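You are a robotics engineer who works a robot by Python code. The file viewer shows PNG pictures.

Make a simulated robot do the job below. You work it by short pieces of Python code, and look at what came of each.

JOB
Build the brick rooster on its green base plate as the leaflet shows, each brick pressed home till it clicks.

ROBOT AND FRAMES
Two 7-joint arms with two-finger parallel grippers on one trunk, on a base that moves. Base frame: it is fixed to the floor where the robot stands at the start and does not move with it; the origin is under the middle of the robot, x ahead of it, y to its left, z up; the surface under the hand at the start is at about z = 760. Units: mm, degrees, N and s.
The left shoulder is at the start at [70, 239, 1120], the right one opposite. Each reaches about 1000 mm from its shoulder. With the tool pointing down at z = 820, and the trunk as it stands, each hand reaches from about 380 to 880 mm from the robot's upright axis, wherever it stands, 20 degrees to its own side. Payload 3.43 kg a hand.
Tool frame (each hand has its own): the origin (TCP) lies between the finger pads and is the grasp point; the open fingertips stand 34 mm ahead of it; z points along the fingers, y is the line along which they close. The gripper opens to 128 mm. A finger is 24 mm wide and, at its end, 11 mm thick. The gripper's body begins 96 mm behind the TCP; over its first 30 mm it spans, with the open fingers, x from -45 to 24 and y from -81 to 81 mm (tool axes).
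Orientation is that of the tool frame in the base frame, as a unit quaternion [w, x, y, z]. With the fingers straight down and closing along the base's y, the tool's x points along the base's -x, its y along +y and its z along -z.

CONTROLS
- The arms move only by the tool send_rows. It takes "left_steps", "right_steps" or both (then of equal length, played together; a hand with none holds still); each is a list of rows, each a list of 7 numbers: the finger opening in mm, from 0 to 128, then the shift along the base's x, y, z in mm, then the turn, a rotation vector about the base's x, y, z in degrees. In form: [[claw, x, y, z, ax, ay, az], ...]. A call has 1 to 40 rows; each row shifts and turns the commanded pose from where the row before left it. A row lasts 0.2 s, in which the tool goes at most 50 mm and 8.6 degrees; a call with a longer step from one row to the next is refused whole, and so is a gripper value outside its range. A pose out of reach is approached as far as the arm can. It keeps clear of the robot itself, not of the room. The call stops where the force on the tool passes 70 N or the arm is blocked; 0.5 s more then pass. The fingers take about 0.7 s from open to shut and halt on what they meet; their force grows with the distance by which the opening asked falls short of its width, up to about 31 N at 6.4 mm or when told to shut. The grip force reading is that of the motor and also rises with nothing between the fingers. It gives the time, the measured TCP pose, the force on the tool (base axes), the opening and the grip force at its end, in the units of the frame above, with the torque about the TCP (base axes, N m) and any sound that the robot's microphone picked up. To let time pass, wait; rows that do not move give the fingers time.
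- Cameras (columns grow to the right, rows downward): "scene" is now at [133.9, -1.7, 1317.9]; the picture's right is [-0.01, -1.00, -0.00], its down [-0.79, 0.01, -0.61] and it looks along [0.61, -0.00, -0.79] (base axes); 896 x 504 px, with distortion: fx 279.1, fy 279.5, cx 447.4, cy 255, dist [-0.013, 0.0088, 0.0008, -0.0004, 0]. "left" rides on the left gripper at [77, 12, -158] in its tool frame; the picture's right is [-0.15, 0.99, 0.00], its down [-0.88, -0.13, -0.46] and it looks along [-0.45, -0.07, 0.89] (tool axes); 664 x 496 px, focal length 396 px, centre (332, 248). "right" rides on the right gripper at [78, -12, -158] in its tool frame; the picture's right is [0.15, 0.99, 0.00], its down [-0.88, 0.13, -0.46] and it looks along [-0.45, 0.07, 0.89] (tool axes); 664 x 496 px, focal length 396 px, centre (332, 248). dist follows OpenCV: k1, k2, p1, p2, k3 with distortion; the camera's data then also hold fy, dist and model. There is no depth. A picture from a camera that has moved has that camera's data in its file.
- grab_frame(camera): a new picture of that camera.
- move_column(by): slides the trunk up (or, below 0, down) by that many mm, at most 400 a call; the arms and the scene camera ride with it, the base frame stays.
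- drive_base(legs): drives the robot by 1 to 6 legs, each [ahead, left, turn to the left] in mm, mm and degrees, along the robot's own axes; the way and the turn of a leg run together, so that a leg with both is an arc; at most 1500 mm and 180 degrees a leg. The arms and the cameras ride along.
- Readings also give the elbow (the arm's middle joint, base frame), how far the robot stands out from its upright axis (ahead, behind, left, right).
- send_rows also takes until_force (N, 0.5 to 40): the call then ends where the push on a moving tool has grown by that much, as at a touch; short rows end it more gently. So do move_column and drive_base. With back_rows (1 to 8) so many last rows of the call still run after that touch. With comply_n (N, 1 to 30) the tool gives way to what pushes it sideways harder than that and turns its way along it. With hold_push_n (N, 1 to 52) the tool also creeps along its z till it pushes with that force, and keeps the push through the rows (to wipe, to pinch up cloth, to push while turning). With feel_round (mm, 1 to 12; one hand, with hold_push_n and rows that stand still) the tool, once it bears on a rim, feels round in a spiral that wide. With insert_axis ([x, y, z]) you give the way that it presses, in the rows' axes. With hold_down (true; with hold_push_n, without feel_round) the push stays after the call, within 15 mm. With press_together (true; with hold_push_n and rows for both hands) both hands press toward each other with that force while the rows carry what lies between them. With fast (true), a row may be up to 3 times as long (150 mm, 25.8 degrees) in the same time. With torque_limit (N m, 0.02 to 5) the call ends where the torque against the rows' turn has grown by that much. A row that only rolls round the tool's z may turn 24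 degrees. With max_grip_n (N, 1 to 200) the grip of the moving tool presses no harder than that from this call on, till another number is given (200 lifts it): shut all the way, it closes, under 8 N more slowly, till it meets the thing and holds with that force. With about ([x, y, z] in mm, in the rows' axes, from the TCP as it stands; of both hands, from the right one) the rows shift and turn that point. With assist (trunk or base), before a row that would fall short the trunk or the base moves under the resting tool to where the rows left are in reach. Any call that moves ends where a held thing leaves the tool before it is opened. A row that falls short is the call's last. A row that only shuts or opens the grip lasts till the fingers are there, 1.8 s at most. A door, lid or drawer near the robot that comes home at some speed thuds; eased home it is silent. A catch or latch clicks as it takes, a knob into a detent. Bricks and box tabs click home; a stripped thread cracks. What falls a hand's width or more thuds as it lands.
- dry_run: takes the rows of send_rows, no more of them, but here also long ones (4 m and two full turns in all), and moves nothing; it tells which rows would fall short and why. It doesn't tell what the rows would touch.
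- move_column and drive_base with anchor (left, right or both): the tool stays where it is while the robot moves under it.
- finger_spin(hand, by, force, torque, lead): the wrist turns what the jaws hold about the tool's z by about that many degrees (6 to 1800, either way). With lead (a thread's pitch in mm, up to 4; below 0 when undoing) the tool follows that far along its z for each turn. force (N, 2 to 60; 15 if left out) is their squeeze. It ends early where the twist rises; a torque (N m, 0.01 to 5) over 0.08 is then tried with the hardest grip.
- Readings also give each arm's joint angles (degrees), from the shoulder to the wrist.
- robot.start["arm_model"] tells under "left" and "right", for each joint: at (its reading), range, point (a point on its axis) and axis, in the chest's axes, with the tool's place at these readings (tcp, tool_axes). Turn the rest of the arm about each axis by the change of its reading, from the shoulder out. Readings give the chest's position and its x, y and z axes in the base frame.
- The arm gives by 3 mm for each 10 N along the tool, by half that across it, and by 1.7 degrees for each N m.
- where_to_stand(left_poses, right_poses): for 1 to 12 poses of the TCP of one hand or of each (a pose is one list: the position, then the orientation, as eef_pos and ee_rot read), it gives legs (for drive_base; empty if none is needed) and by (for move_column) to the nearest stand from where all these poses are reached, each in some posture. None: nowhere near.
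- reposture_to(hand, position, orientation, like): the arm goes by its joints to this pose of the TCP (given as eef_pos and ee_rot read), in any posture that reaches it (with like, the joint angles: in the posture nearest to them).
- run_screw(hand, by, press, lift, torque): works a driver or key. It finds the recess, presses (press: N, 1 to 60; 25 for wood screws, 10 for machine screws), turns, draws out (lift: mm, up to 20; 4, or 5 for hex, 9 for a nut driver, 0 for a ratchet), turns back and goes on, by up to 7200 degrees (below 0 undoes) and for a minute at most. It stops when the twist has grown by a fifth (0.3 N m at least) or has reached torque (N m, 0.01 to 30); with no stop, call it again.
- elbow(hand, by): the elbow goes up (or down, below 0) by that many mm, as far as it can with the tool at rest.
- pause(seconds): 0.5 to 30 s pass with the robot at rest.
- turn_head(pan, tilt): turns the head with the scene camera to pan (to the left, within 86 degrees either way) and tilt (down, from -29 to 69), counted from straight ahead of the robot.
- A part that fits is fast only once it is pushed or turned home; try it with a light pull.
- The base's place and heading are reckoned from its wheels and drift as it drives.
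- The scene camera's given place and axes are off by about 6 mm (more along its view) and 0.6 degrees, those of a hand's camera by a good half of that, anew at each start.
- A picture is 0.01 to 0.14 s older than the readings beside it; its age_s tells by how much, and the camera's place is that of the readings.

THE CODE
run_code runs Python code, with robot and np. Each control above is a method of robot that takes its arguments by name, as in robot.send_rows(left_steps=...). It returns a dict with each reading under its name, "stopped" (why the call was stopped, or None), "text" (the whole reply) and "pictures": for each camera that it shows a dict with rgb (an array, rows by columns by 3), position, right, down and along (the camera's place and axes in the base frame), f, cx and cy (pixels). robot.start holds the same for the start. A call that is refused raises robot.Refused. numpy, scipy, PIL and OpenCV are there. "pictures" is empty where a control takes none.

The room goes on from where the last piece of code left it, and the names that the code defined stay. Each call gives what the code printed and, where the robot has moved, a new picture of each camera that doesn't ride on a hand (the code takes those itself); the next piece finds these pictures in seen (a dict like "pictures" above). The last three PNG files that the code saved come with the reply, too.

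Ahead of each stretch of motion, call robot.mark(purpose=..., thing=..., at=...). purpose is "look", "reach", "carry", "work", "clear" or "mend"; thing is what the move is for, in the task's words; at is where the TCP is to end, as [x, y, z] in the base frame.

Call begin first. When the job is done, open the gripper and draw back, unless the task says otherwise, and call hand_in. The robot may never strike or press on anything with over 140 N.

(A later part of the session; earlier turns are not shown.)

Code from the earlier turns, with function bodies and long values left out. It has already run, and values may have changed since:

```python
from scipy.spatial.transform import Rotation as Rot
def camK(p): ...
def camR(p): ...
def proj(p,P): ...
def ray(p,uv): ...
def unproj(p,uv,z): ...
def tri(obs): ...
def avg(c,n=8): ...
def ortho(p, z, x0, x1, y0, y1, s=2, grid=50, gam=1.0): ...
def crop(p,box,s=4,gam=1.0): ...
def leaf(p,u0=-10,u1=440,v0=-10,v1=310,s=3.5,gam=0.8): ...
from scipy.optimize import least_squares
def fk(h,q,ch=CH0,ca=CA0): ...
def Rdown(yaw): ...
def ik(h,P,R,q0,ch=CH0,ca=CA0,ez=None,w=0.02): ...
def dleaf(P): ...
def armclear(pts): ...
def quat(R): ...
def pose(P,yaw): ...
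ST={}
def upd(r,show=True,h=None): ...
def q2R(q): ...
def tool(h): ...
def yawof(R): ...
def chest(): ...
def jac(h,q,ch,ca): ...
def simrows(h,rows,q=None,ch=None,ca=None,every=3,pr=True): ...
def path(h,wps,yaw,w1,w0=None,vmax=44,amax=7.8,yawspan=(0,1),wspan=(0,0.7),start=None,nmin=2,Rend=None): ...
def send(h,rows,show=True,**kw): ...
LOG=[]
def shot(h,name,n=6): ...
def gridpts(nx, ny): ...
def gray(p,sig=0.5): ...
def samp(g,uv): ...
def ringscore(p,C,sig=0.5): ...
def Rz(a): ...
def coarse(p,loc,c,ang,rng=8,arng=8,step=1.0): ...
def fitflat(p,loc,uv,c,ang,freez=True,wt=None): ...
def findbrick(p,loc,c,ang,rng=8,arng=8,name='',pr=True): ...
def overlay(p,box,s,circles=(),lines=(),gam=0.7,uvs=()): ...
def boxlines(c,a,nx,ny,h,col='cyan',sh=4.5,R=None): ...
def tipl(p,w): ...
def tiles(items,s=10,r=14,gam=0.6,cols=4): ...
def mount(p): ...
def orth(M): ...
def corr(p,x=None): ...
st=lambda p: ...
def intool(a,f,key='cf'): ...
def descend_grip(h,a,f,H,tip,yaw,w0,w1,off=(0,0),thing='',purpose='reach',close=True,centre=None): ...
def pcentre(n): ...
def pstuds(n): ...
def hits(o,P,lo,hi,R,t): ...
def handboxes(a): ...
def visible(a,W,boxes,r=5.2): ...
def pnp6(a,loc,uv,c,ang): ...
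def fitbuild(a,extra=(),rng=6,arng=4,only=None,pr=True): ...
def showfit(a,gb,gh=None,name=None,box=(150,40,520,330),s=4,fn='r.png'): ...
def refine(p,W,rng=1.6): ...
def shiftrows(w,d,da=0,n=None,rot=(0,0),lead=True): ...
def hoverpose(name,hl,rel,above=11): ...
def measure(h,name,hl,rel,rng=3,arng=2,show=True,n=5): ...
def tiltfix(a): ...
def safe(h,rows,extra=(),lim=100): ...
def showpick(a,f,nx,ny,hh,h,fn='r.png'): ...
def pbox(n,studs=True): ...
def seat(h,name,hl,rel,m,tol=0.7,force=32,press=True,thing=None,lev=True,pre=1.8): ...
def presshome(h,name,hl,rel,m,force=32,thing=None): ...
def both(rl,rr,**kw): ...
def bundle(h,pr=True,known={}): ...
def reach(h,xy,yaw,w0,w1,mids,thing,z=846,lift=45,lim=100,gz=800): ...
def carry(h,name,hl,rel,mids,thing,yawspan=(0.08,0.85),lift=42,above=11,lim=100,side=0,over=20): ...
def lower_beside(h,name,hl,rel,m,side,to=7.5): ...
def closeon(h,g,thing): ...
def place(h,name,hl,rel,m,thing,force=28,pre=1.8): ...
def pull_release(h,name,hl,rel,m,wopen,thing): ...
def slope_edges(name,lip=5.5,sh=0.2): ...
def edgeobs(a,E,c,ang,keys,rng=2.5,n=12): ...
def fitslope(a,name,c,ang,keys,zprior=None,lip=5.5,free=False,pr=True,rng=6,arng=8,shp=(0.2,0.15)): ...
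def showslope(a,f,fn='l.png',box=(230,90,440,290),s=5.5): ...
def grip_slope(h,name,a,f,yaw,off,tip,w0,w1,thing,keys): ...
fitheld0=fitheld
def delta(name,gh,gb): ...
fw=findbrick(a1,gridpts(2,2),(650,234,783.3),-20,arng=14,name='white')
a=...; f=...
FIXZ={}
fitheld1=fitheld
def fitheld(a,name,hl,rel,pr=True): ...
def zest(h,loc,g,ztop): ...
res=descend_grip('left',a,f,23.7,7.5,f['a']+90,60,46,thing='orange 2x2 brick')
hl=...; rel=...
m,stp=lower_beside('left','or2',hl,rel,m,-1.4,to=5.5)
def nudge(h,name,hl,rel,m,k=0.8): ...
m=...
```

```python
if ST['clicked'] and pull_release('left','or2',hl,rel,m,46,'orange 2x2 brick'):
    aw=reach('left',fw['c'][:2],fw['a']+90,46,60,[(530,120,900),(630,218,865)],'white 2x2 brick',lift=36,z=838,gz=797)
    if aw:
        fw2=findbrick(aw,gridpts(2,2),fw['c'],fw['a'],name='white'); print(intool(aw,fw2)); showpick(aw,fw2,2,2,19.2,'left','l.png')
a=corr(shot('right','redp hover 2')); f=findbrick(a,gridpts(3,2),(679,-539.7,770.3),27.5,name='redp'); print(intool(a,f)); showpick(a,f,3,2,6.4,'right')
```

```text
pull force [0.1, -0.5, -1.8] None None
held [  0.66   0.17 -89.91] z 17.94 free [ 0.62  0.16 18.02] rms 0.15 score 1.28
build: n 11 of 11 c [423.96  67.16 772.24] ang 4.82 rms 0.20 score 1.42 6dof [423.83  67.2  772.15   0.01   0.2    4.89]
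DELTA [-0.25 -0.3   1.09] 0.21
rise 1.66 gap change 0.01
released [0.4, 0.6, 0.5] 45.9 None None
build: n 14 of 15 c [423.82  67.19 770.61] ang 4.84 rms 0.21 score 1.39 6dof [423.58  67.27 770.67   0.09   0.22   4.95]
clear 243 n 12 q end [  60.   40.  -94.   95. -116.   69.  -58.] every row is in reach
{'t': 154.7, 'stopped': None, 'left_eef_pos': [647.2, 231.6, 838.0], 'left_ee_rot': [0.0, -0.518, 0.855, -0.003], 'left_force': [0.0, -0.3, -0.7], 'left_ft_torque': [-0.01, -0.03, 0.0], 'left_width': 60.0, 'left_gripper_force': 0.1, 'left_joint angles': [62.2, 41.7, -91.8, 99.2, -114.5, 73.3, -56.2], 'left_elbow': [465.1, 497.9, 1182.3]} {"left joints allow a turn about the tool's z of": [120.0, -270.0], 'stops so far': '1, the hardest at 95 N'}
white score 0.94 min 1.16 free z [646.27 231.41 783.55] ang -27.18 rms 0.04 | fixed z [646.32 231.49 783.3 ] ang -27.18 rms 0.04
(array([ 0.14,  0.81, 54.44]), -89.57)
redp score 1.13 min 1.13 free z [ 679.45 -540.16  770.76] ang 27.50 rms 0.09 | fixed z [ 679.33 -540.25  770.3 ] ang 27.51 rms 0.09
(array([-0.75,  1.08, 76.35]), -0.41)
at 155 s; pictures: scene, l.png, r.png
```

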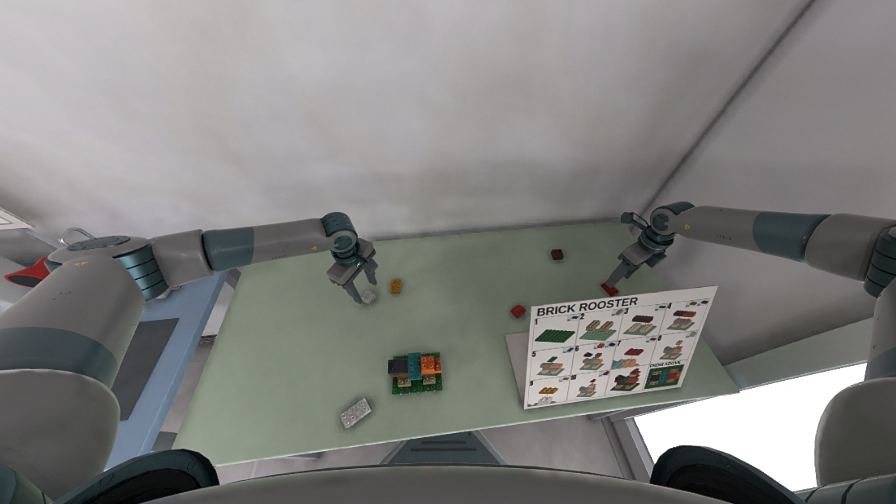

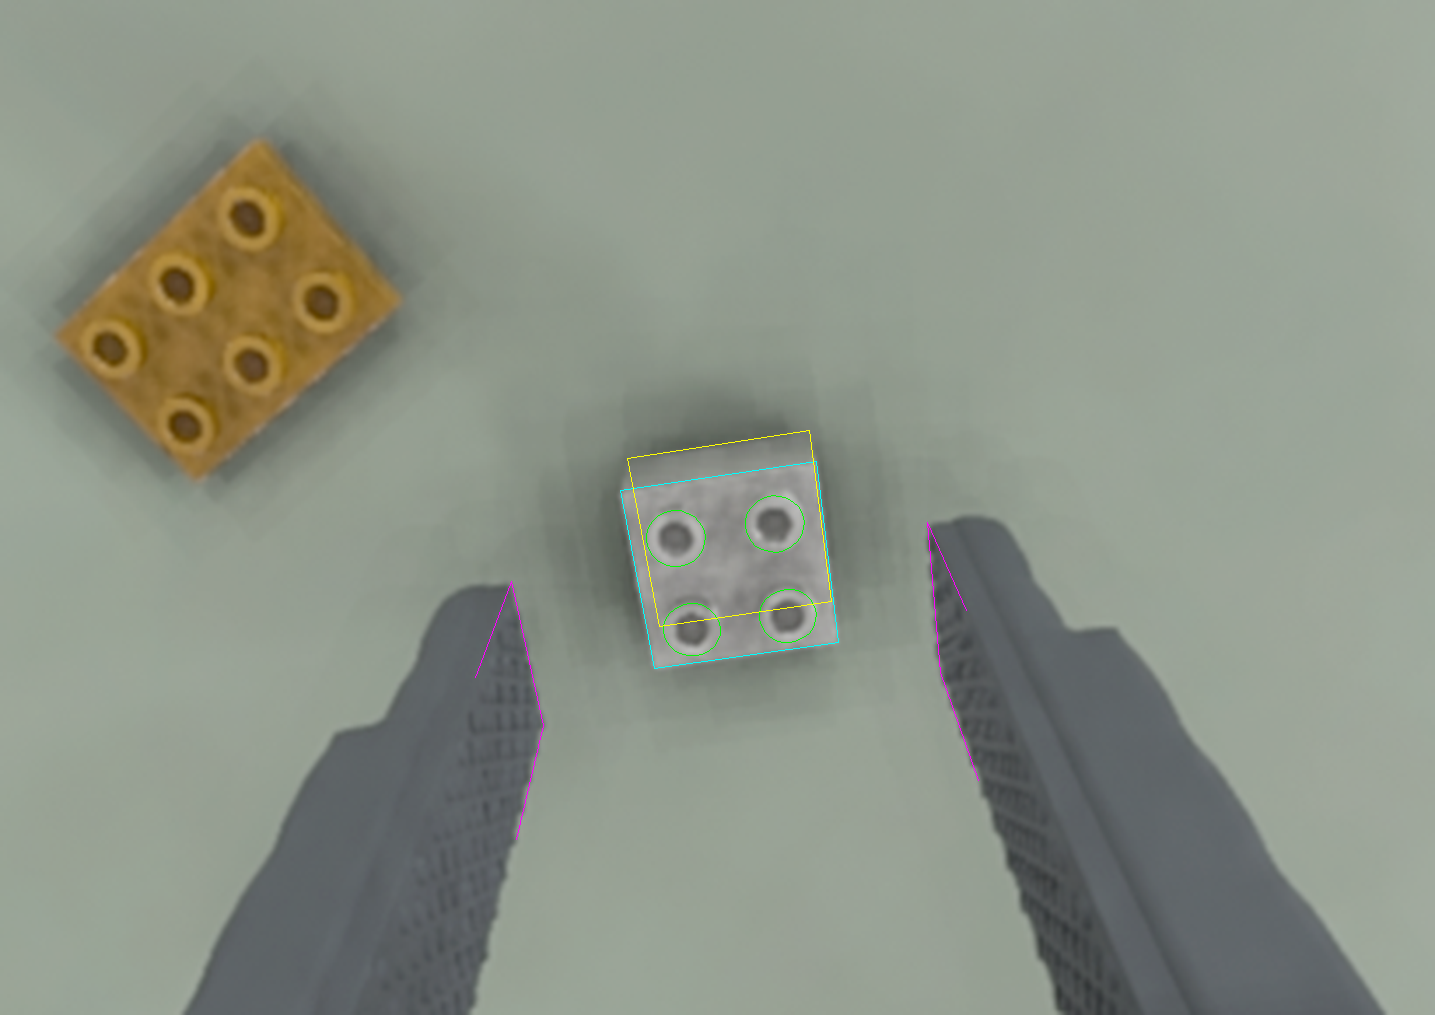

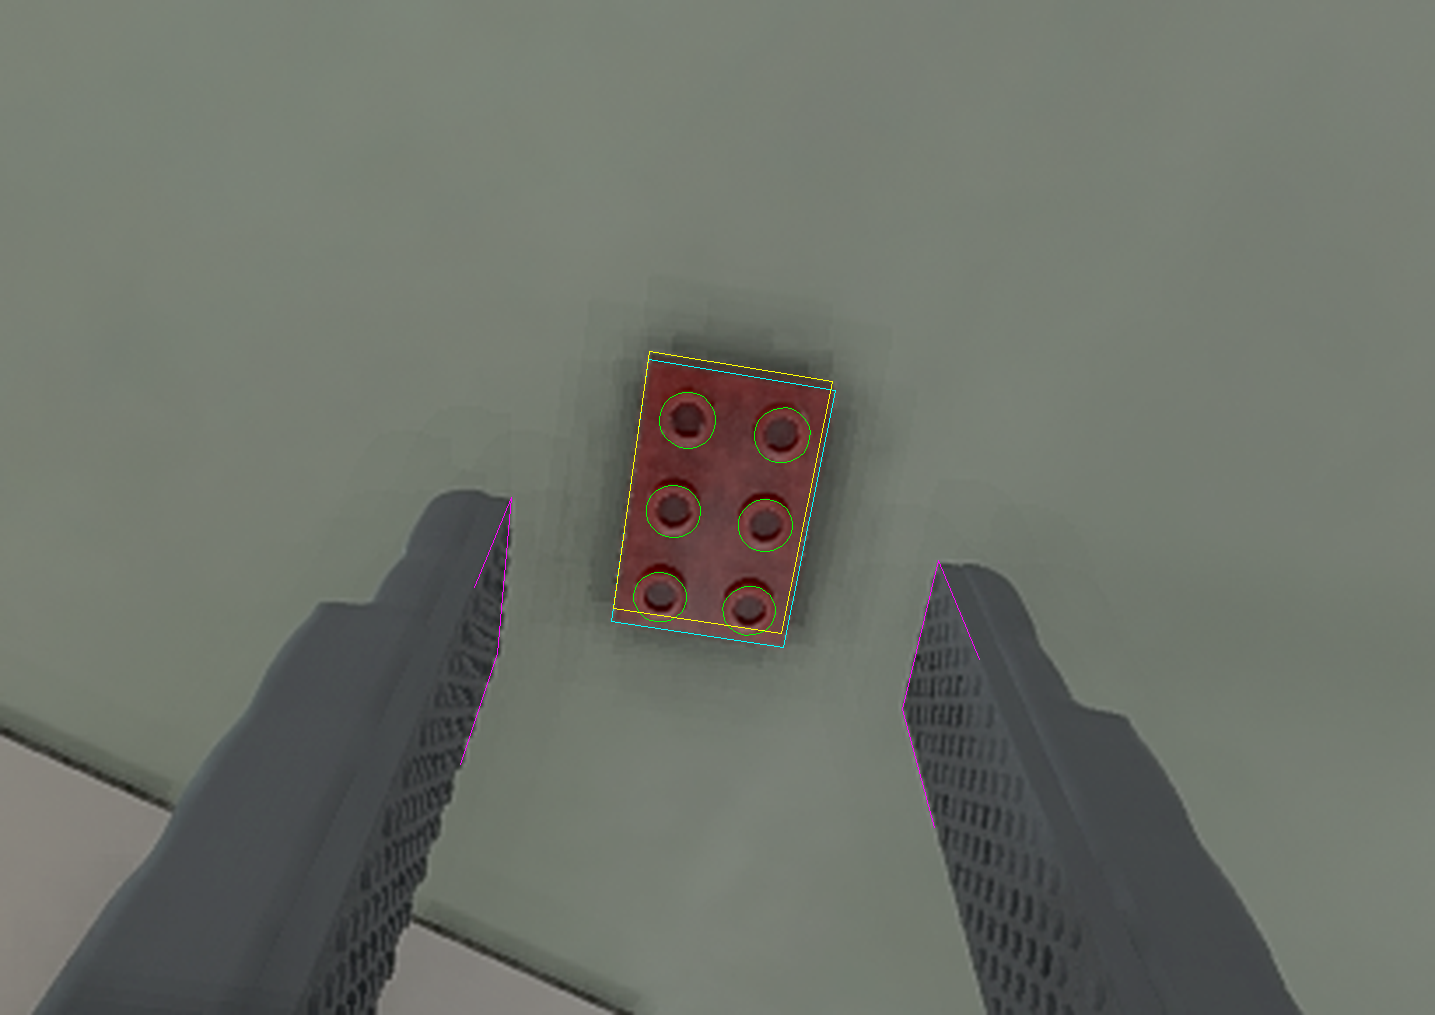

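```python
print(simrows('right',[[60,0,0,-51,0,0,0]])[1])
res=descend_grip('right',a,f,10.9,1.2,f['a']-180,60,46,off=(7,0),thing='red plate',close=False)
if res:
    b,g=res; gap=intool(b,g)[0][2]+10.9-34; print('tips above table by vision',gap,'by z',b['tcp'][2]-34-759.5)
    if -0.8<gap<2.3:
        b,g=closeon('right',g,'red plate'); hl,e=intool(b,g); rel=90+e; FIXZ['redp']=hl[2]=zest('right',g['loc'],g,770.4); print(hl,rel); showpick(b,g,3,2,6.4,'right')
```

```text
0 [ 676. -538.  799.] [  73   55 -115   69  -86   50  -13] elb [ 415. -572. 1249.] clr 101
101.27630579577472
{'t': 157.5, 'stopped': None, 'right_eef_pos': [685.8, -535.2, 794.2], 'right_ee_rot': [-0.002, 0.971, 0.238, 0.0], 'right_force': [-0.1, -0.4, -0.7], 'right_ft_torque': [0.0, 0.01, -0.03], 'right_width': 45.5, 'right_gripper_force': 0.1, 'right_joint angles': [72.1, 53.8, -113.8, 67.2, -84.8, 50.5, -13.6], 'right_elbow': [423.0, -570.4, 1244.0]} {"right joints allow a turn about the tool's z of": [190.0, -150.0], 'stops so far': '1, the hardest at 95 N'}
before closing score 0.88 min 0.76 free z [ 678.74 -539.19  769.28] ang 27.54 rms 0.15 | fixed z [ 679.28 -538.8   770.76] ang 27.56 rms 0.22
(array([-7.04, -0.33, 24.99]), 0.07)
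tips above table by vision 1.8900000000000006 by z 0.7734279351107034
closed 30.6 31.1 [-0.8, -0.1, -0.8] None
gripped score 0.84 min 0.59 free z [ 679.56 -539.    770.05] ang 27.39 rms 0.14 | fixed z [ 679.28 -539.2   769.28] ang 27.39 rms 0.16
(array([-6.56, -0.06, 24.46]), -0.1)
z by studs [24.99 24.46] by table [23.87 24.1 ]
[-6.56       -0.06       24.31826979] 89.9
at 159 s; pictures: scene, r.png
```

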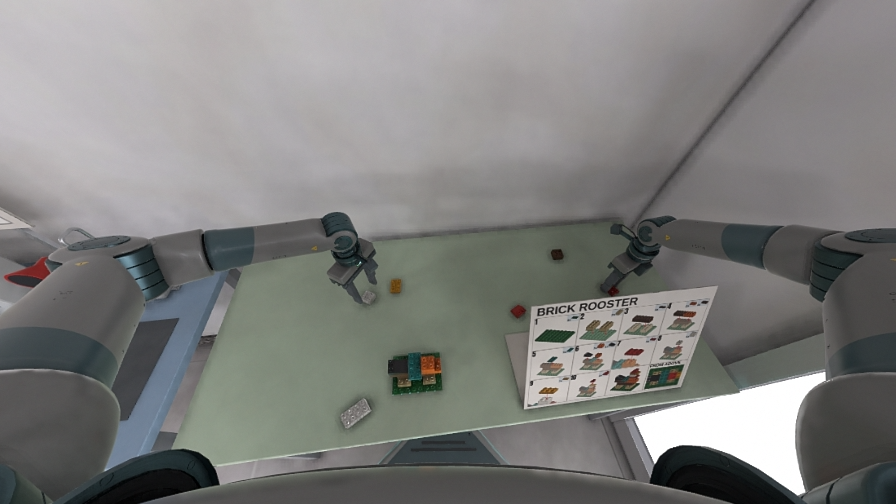

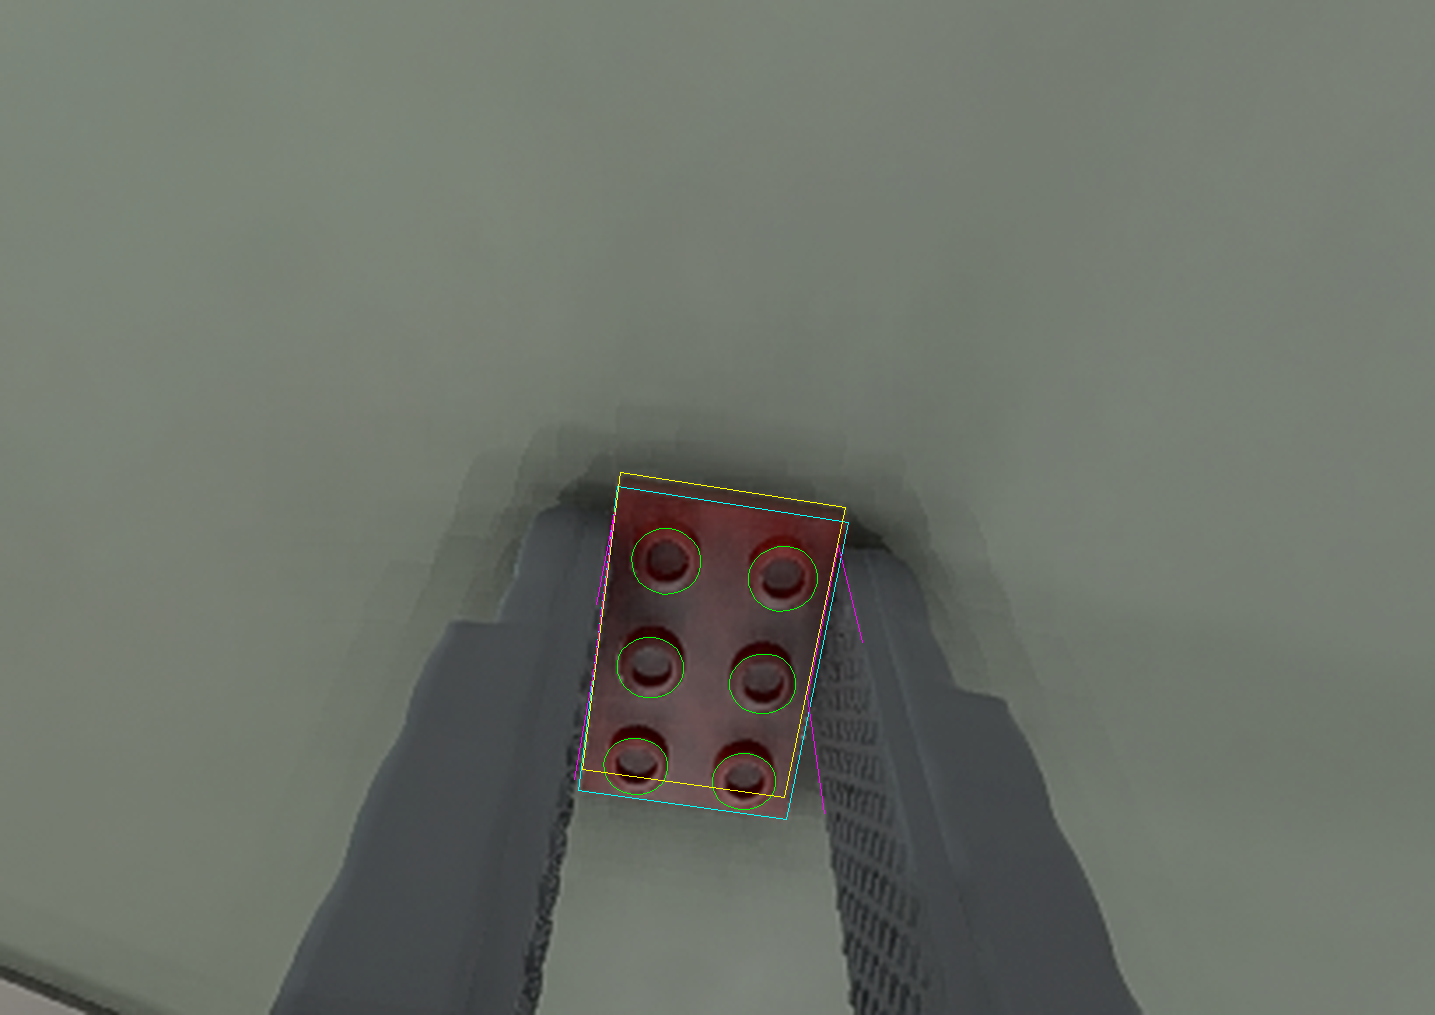

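```python
FIXZ['redp']=hl[2]=24.0; BIAS=np.array([0,-0.2,0])
m=carry('right','redp',hl,rel,[(690,-400,890),(672,-200,912),(560,-40,918)],'red plate',lift=50,over=18,lim=98)
```

```text
clear 116 n 23 q end [  75.    6. -119.  122. -120.   74.   30.] every row is in reach
{'t': 164.4, 'stopped': None, 'right_eef_pos': [426.4, 32.5, 889.6], 'right_ee_rot': [0.002, 0.678, 0.735, 0.002], 'right_force': [0.0, 0.4, 0.2], 'right_ft_torque': [-0.01, 0.0, -0.01], 'right_width': 30.6, 'right_gripper_force': 31.2, 'right_joint angles': [77.7, 5.0, -117.6, 122.6, -117.2, 74.0, 30.0], 'right_elbow': [576.4, -247.8, 1234.7]} {"right joints allow a turn about the tool's z of": [170.0, -230.0], 'stops so far': '1, the hardest at 95 N'}
held [-6.29 -0.21 90.02] z 24.0 free [-6.69 -0.16 24.88] rms 0.19 score 1.36
build: n 17 of 19 c [423.77  68.22 770.86] ang 4.82 rms 0.17 score 1.46 6dof [423.75  68.2  770.88  -0.04   0.02   4.82]
DELTA [  0.45   2.11 -11.49] 0.18
at 164 s; pictures: scene, r.png
```

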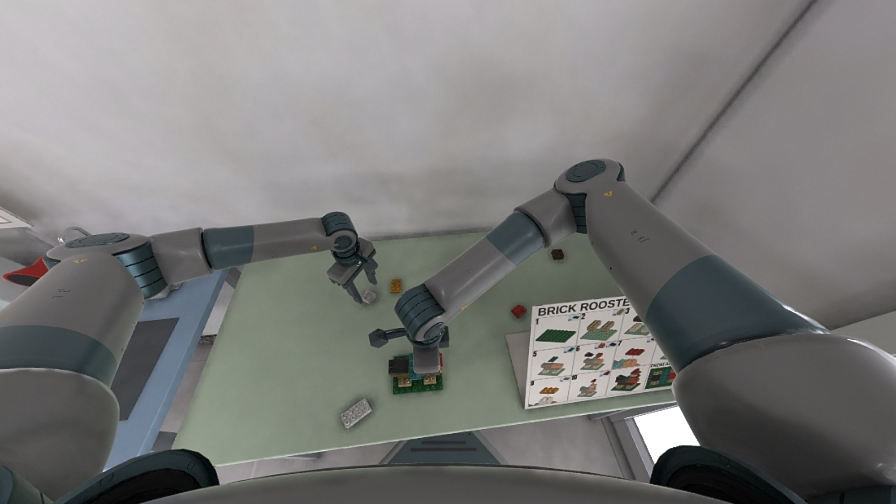

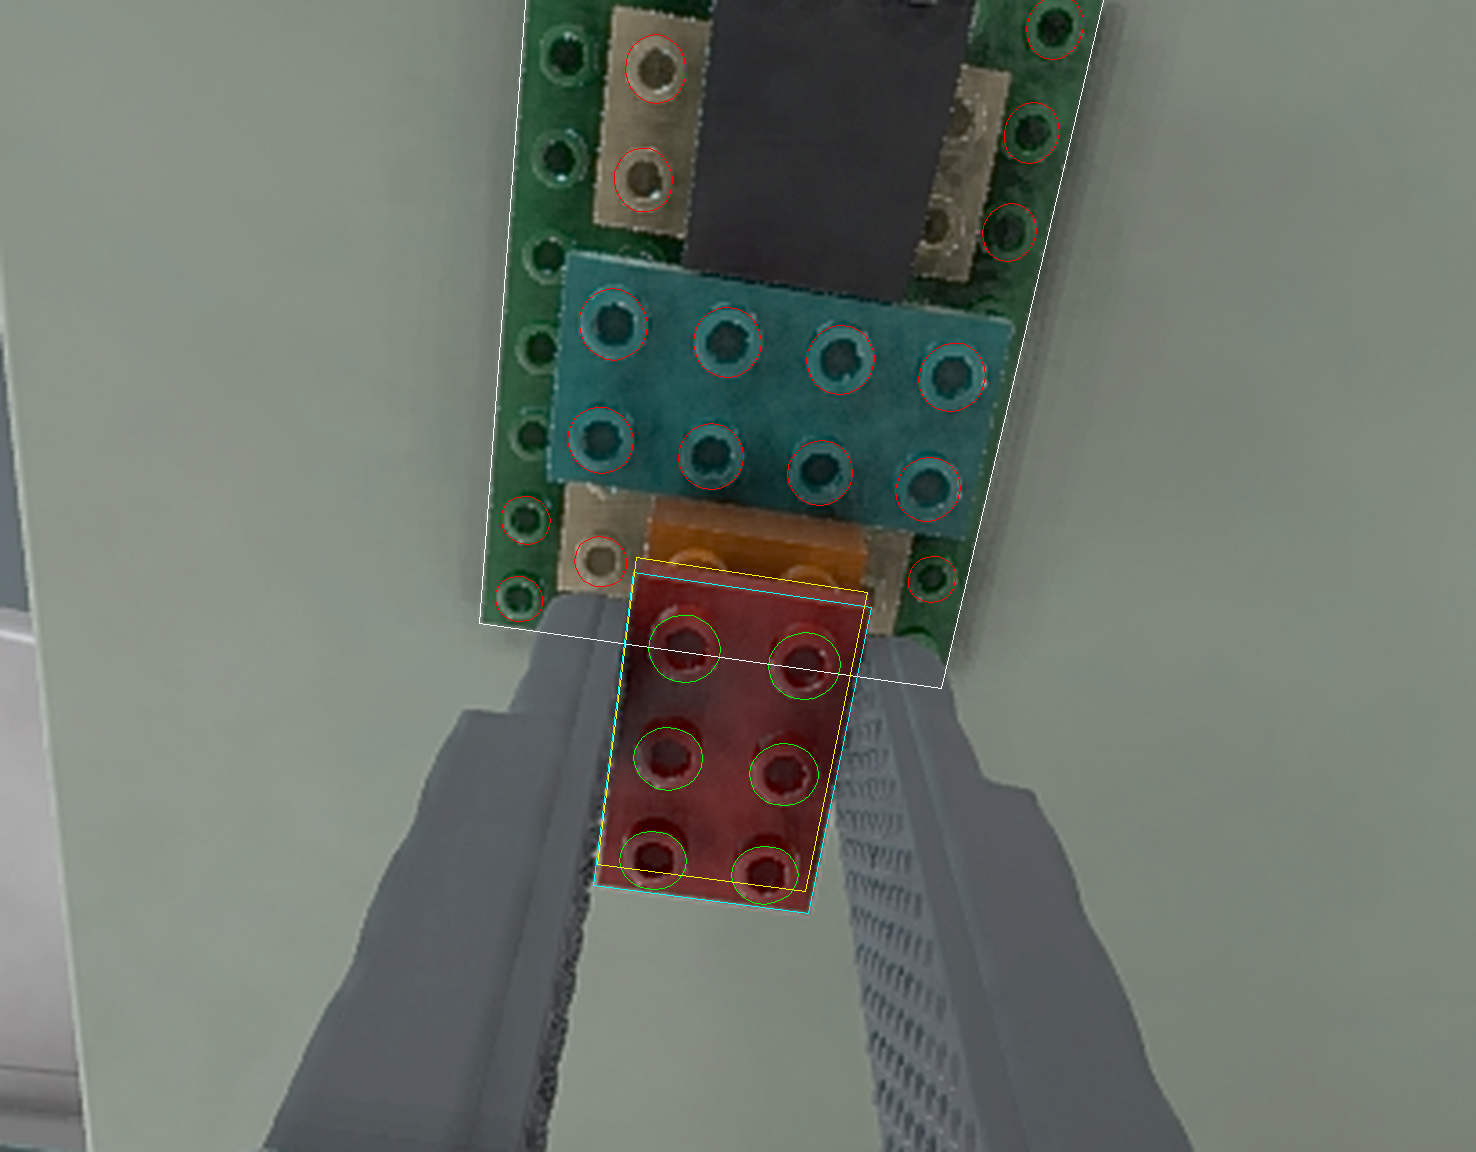

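```python
def place(h,name,hl,rel,m,thing,force=32,tol=0.45):
    ST['clicked']=False
    m,stp=lower_beside(h,name,hl,rel,m,0,to=5.6)
    if np.linalg.norm(m[3][:2])>2.2: return m
    m=nudge(h,name,hl,rel,m,k=0.7)
    if tol<=np.linalg.norm(m[3][:2])<2: m=nudge(h,name,hl,rel,m,k=0.7)
    if np.linalg.norm(m[3][:2])<tol and abs(m[4])<1.0 and m[3][2]>-5.5: m=presshome(h,name,hl,rel,m,force,thing)
    return m
m=place('right','redp',hl,rel,m,'red plate')
```

```text
lowered [426.3, 34.5, 883.1] [-0.3, 0.0, -0.3] None
held [-6.31 -0.27 90.14] z 24.0 free [-6.46 -0.24 24.34] rms 0.18 score 1.34
build: n 20 of 20 c [424.01  67.79 769.75] ang 4.77 rms 0.29 score 1.40 6dof [424.13  67.77 769.78  -0.04  -0.16   4.8 ]
DELTA [ 0.98 -0.2  -6.37] -0.43
nudged [427.9, 35.1, 882.3] [-1.1, -0.7, 2.3] None
held [-6.31 -0.27 90.16] z 24.0 free [-6.47 -0.25 24.36] rms 0.17 score 1.34
build: n 19 of 19 c [423.96  68.06 770.51] ang 4.94 rms 0.23 score 1.48 6dof [424.02  68.02 770.67  -0.13  -0.12   4.96]
DELTA [ 0.18 -0.48 -3.88] -0.21
nudged [427.9, 35.0, 881.9] [0.4, -0.2, -2.4] None
held [-6.31 -0.27 90.13] z 24.0 free [-6.46 -0.24 24.33] rms 0.18 score 1.33
build: n 19 of 19 c [424.01  67.85 770.42] ang 5.11 rms 0.21 score 1.47 6dof [424.08  67.81 770.65  -0.14  -0.14   5.12]
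DELTA [ 0.22 -0.52 -3.55] -0.13
at 168 s; pictures: scene, r.png
```

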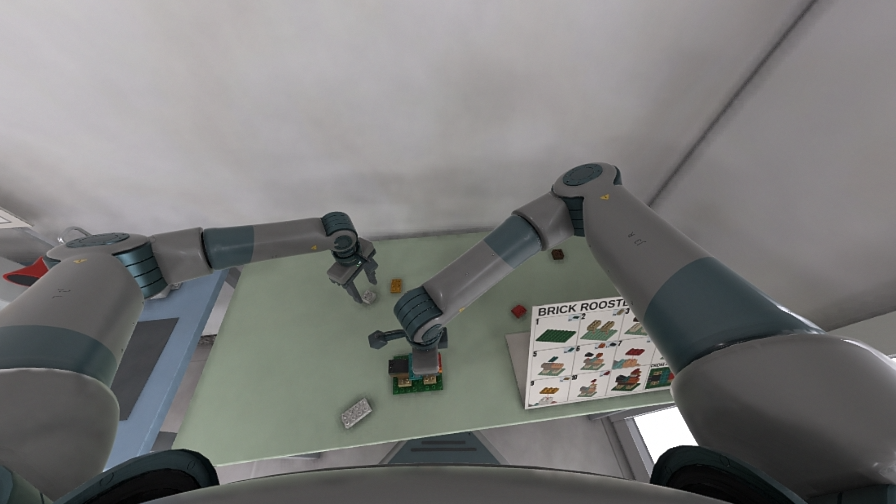

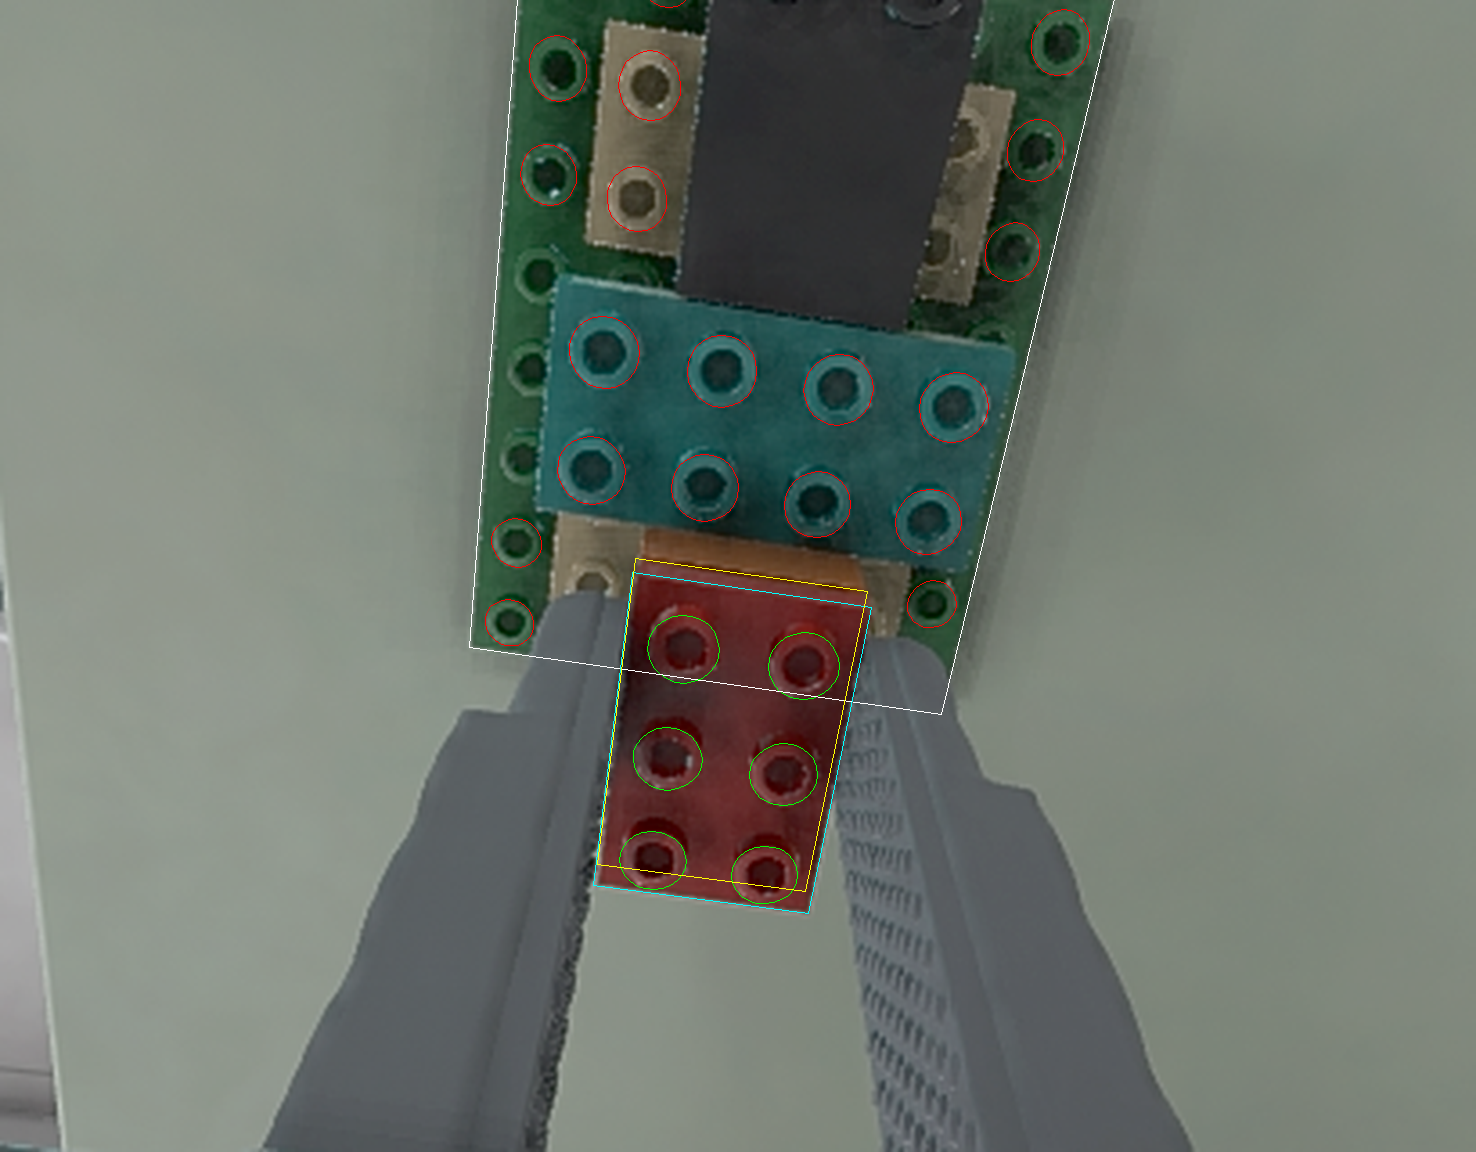

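```python
def presshome(h,name,hl,rel,m,force=32,thing=None,lat=(0,0)):
    a,gh,gb,d,da=m
    robot.mark(purpose='work',thing='press the %s home'%(thing or name),at=(a['tcp']+[0,0,d[2]]).round().tolist())
    r=send(h,[[0,lat[0],lat[1],0,0,0,0]]+[[0,0,0,0,0,0,0]]*6,hold_push_n=force,show=False)
    print('PRESSED',r[h+'_eef_pos'],r[h+'_force'],r[h+'_ft_torque'],'HEARD',r.get('heard'),r['stopped']); ST['clicked']='click' in str(r.get('heard'))
    return measure(h,name,hl,rel,rng=2,arng=0)
m=presshome('right','redp',hl,rel,m,32,'red plate',lat=(0.1,-0.4))
```

```text
PRESSED [427.9, 35.2, 877.4] [-0.2, -4.2, 32.0] [-0.12, 0.06, 0.01] HEARD click None
held [-6.43 -0.15 89.94] z 24.0 free [-6.82 -0.1  24.88] rms 0.20 score 1.33
build: n 17 of 18 c [423.9   67.74 770.43] ang 5.13 rms 0.19 score 1.45 6dof [423.92  67.7  770.55  -0.09  -0.04   5.14]
DELTA [-0.04 -0.32  0.04] 0.05
at 170 s; pictures: scene, r.png
```

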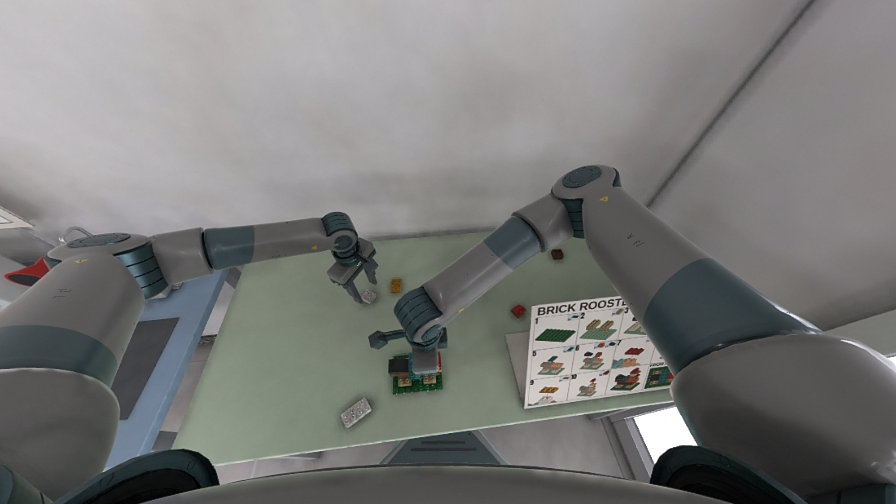

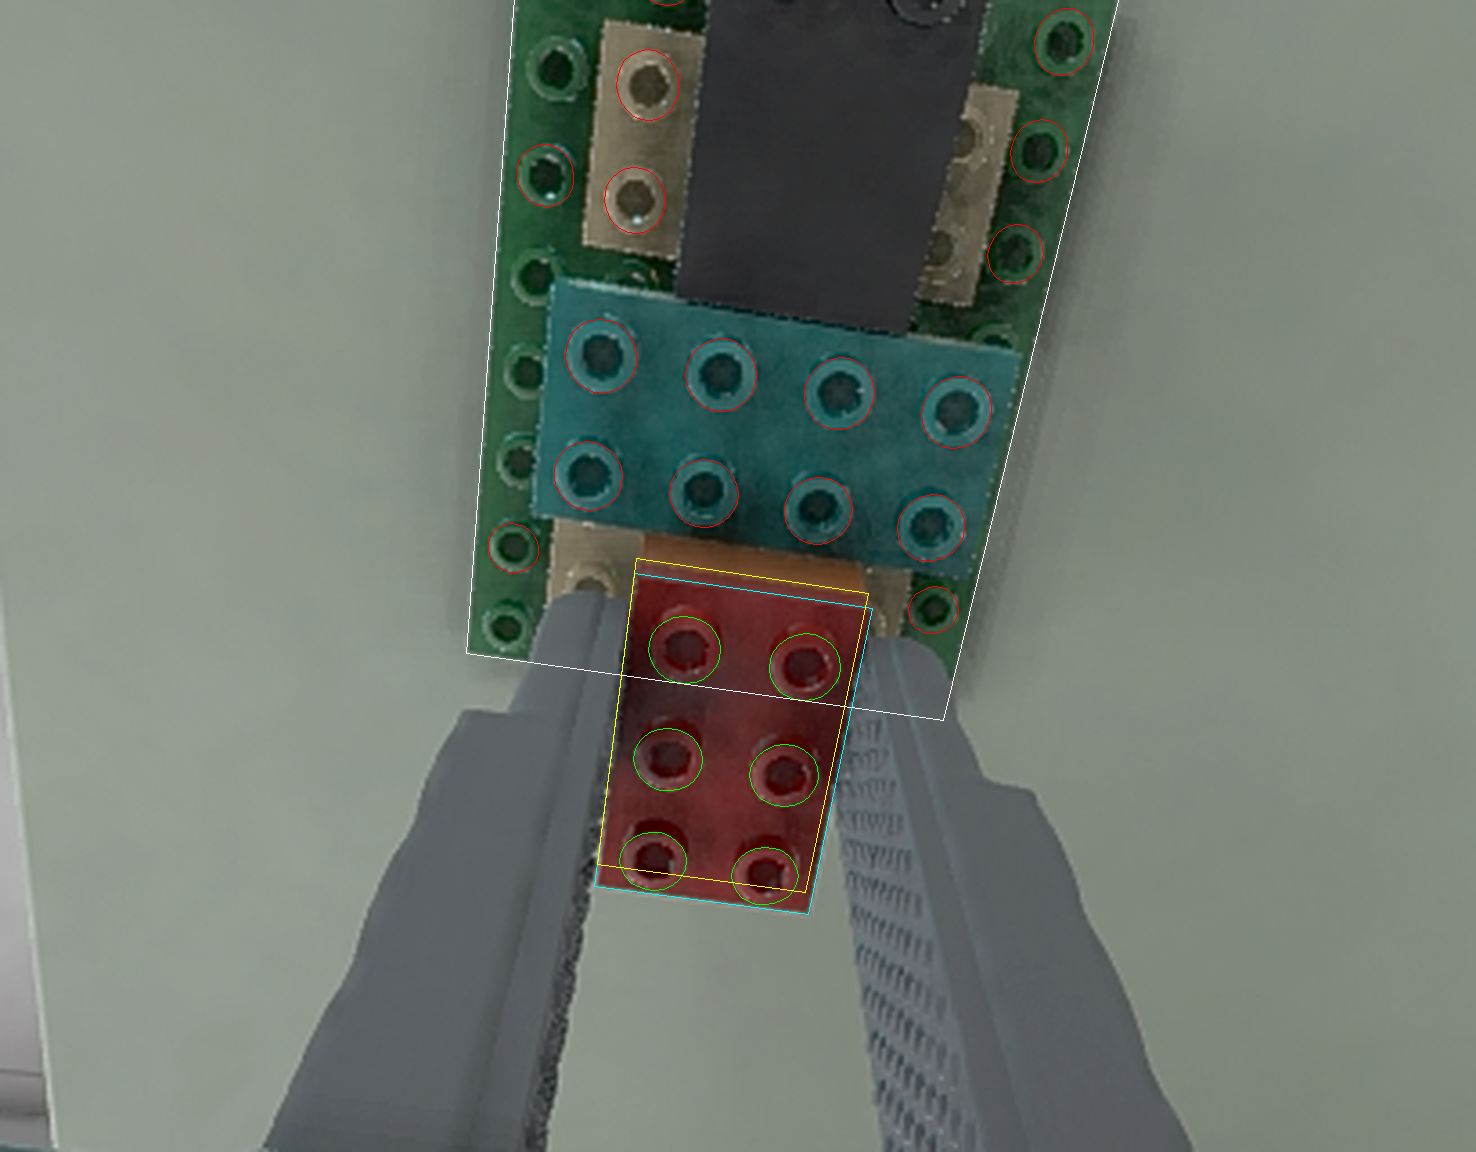

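```python
ok=ST['clicked'] and pull_release('right','redp',hl,rel,m,46,'red plate')
GB=np.array([[x,y,z] for x in(-45,-10,24) for y in(-81,-40,0,40,81) for z in(-96,-130,-165)]+[[x,y,z] for x in(60,105) for y in(-35,15) for z in(-140,-195)])
def bodyclear(h,rows,start=None):
    p,R=tool(h) if start is None else start; p=p.copy(); mn=1e9
    for r in rows:
        p=p+r[1:4]; R=Rot.from_rotvec(np.radians(r[4:])).as_matrix()@R; mn=min(mn,dleaf(GB@R.T+p).min())
    return mn
p0,_=tool('right')
rows=path('right',[p0+[3,-1,32],(550,-25,905),(618,-140,872),(603,-220,845),(599.4,-228.4,838)],-145,58,46,yawspan=(0.12,0.9),wspan=(0.2,0.8))
ext=[[58,0,0,-21,0,0,0]]*2
simrows('right',rows+ext,every=2); print(bodyclear('right',rows+ext)); safe('right',rows,ext)
```

```text
pull force [0.1, 0.4, -0.9] None None
held [-6.43 -0.16 89.94] z 24.0 free [-6.78 -0.11 24.76] rms 0.18 score 1.35
build: n 18 of 18 c [424.38  67.81 772.02] ang 5.14 rms 0.24 score 1.45 6dof [424.33  67.74 772.29  -0.18   0.04   5.12]
DELTA [-0.02 -0.42 -0.38] 0.1
rise 2.00 gap change 0.42
released [-0.6, -0.3, -0.1] 46.2 None None
build: n 21 of 24 c [424.66  67.46 770.43] ang 5.10 rms 0.16 score 1.46 6dof [424.7   67.44 770.51  -0.05  -0.05   5.12]
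0 [426.  35. 898.] [  78    5 -116  123 -116   75   29] elb [ 579. -247. 1239.] clr 178
2 [462.  21. 909.] [  80    9 -115  121 -113   74   29] elb [ 581. -276. 1253.] clr 184
4 [538. -17. 907.] [  81   17 -113  114 -109   71   28] elb [ 574. -331. 1264.] clr 180
6 [585. -67. 896.] [  81   23 -112  110 -108   69   30] elb [ 560. -378. 1263.] clr 171
8 [ 614. -132.  876.] [  79   30 -112  106 -109   67   34] elb [ 537. -428. 1256.] clr 158
10 [ 605. -198.  856.] [  77   38 -113  108 -111   65   42] elb [ 504. -480. 1249.] clr 132
12 [ 595. -229.  839.] [  76   42 -114  108 -113   62   40] elb [ 486. -501. 1244.] clr 111
14 [ 594. -229.  797.] [  72   40 -115  103 -116   59   39] elb [ 487. -490. 1219.] clr 87
35.17649370627983
clear 87 n 13 q end [  72.   40. -115.  103. -116.   59.   39.] every row is in reach
at 172 s; pictures: scene
```

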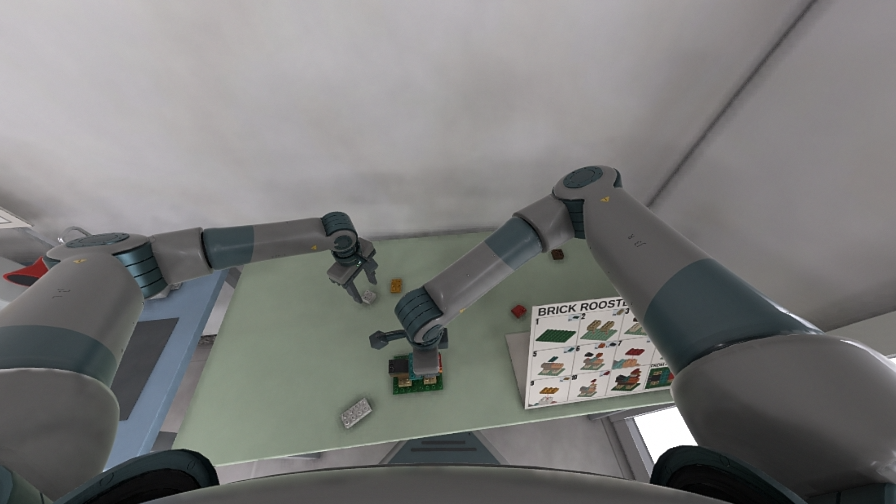

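```python
if ok:
    robot.mark(purpose='reach',thing='red slope',at=[599,-228,797])
    r=send('right',rows)
    ar=corr(shot('right','reds hover')); crop(ar,(0,0,664,496),2,0.7).save('l.png')
    a=corr(shot('left','white hover 2')); f=findbrick(a,gridpts(2,2),fw2['cf'],fw2['a'],name='white'); print(intool(a,f))
    res=descend_grip('left',a,f,23.7,5,f['a']+90,60,46,thing='white 2x2 brick') if f['sc'].min()>0.7 and not r['stopped'] else None
    if res:
        b,g=res; hl,e=intool(b,g); rel=-90+(e+45)%90-45; FIXZ['white']=hl[2]=zest('left',g['loc'],g,783.1)-0.7; print(hl,rel)
        BIAS=np.array([-0.0,0.2,0])
        m=carry('left','white',hl,rel,[(560,140,895),(470,65,922)],'white 2x2 brick',lift=45,over=18)
```

```text
{'t': 176.1, 'stopped': None, 'right_eef_pos': [597.9, -227.0, 838.3], 'right_ee_rot': [0.003, 0.955, 0.298, 0.001], 'right_force': [-0.2, 0.2, -0.2], 'right_ft_torque': [-0.03, 0.02, 0.02], 'right_width': 58.4, 'right_gripper_force': 0.1, 'right_joint angles': [75.4, 41.5, -113.9, 108.0, -113.6, 62.7, 39.9], 'right_elbow': [486.1, -501.9, 1240.8]} {"right joints allow a turn about the tool's z of": [140.0, -220.0], 'stops so far': '1, the hardest at 95 N'}
white score 1.18 min 1.14 free z [646.09 231.17 784.19] ang -27.26 rms 0.06 | fixed z [646.23 231.36 783.55] ang -27.25 rms 0.07
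(array([ 0.25,  0.81, 53.93]), -89.65)
{'t': 178.1, 'stopped': None, 'left_eef_pos': [646.3, 232.9, 799.0], 'left_ee_rot': [-0.001, -0.522, 0.853, 0.001], 'left_force': [0.3, -0.6, 0.0], 'left_ft_torque': [-0.02, -0.01, 0.0], 'left_width': 46.1, 'left_gripper_force': 0.1, 'left_joint angles': [60.2, 39.8, -93.7, 95.0, -116.1, 70.2, -56.4], 'left_elbow': [463.3, 483.9, 1164.7]} {"left joints allow a turn about the tool's z of": [120.0, -270.0], 'stops so far': '1, the hardest at 95 N'}
before closing score 1.07 min 1.14 free z [646.51 232.27 782.15] ang -26.97 rms 0.12 | fixed z [646.   231.49 784.19] ang -26.92 rms 0.22
(array([-0.69, -0.19, 16.86]), -89.82)
{'t': 179.1, 'stopped': None, 'left_eef_pos': [646.8, 232.8, 798.9], 'left_ee_rot': [-0.002, -0.522, 0.853, 0.001], 'left_force': [-0.1, 0.1, -0.3], 'left_ft_torque': [0.02, 0.03, 0.0], 'left_width': 30.6, 'left_gripper_force': 30.9, 'left_joint angles': [60.2, 39.7, -93.7, 94.9, -116.0, 70.2, -56.5], 'left_elbow': [463.3, 483.9, 1164.7]} {'left_mean force': [0.06, 0.1, 0.02], 'right_mean force': [0.23, -0.19, -0.14], "left joints allow a turn about the tool's z of": [120.0, -270.0], 'stops so far': '1, the hardest at 95 N'}
gripped score 0.99 min 0.99 free z [646.5  232.39 782.53] ang -27.06 rms 0.13 | fixed z [646.59 232.54 782.15] ang -27.06 rms 0.13
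(array([-0.63,  0.16, 16.58]), -89.92)
z by studs [16.86 16.58] by table [15.91 16.01]
[-0.63        0.16       15.60308259] -89.92
clear 240 n 12 q end [  53.   21.  -94.  129. -128.   98.   21.] every row is in reach
{'t': 182.1, 'stopped': None, 'left_eef_pos': [427.8, 32.5, 900.3], 'left_ee_rot': [0.0, 0.736, -0.677, -0.003], 'left_force': [-0.6, 0.0, -0.6], 'left_ft_torque': [-0.01, -0.02, 0.03], 'left_width': 30.6, 'left_gripper_force': 30.9, 'left_joint angles': [54.6, 20.8, -92.6, 129.9, -125.4, 99.4, 21.7], 'left_elbow': [494.3, 361.7, 1102.8]} {"left joints allow a turn about the tool's z of": [230.0, -160.0], 'stops so far': '1, the hardest at 95 N'}
held [ -0.13   0.19 -89.87] z 15.6 free [-0.12  0.19 15.58] rms 0.17 score 1.15
build: n 11 of 12 c [425.12  66.97 771.6 ] ang 5.03 rms 0.18 score 1.15 6dof [425.05  67.01 771.58   0.06   0.11   5.08]
DELTA [  0.32   2.82 -11.04] 0.15
at 182 s; pictures: scene, l.png, r.png
```

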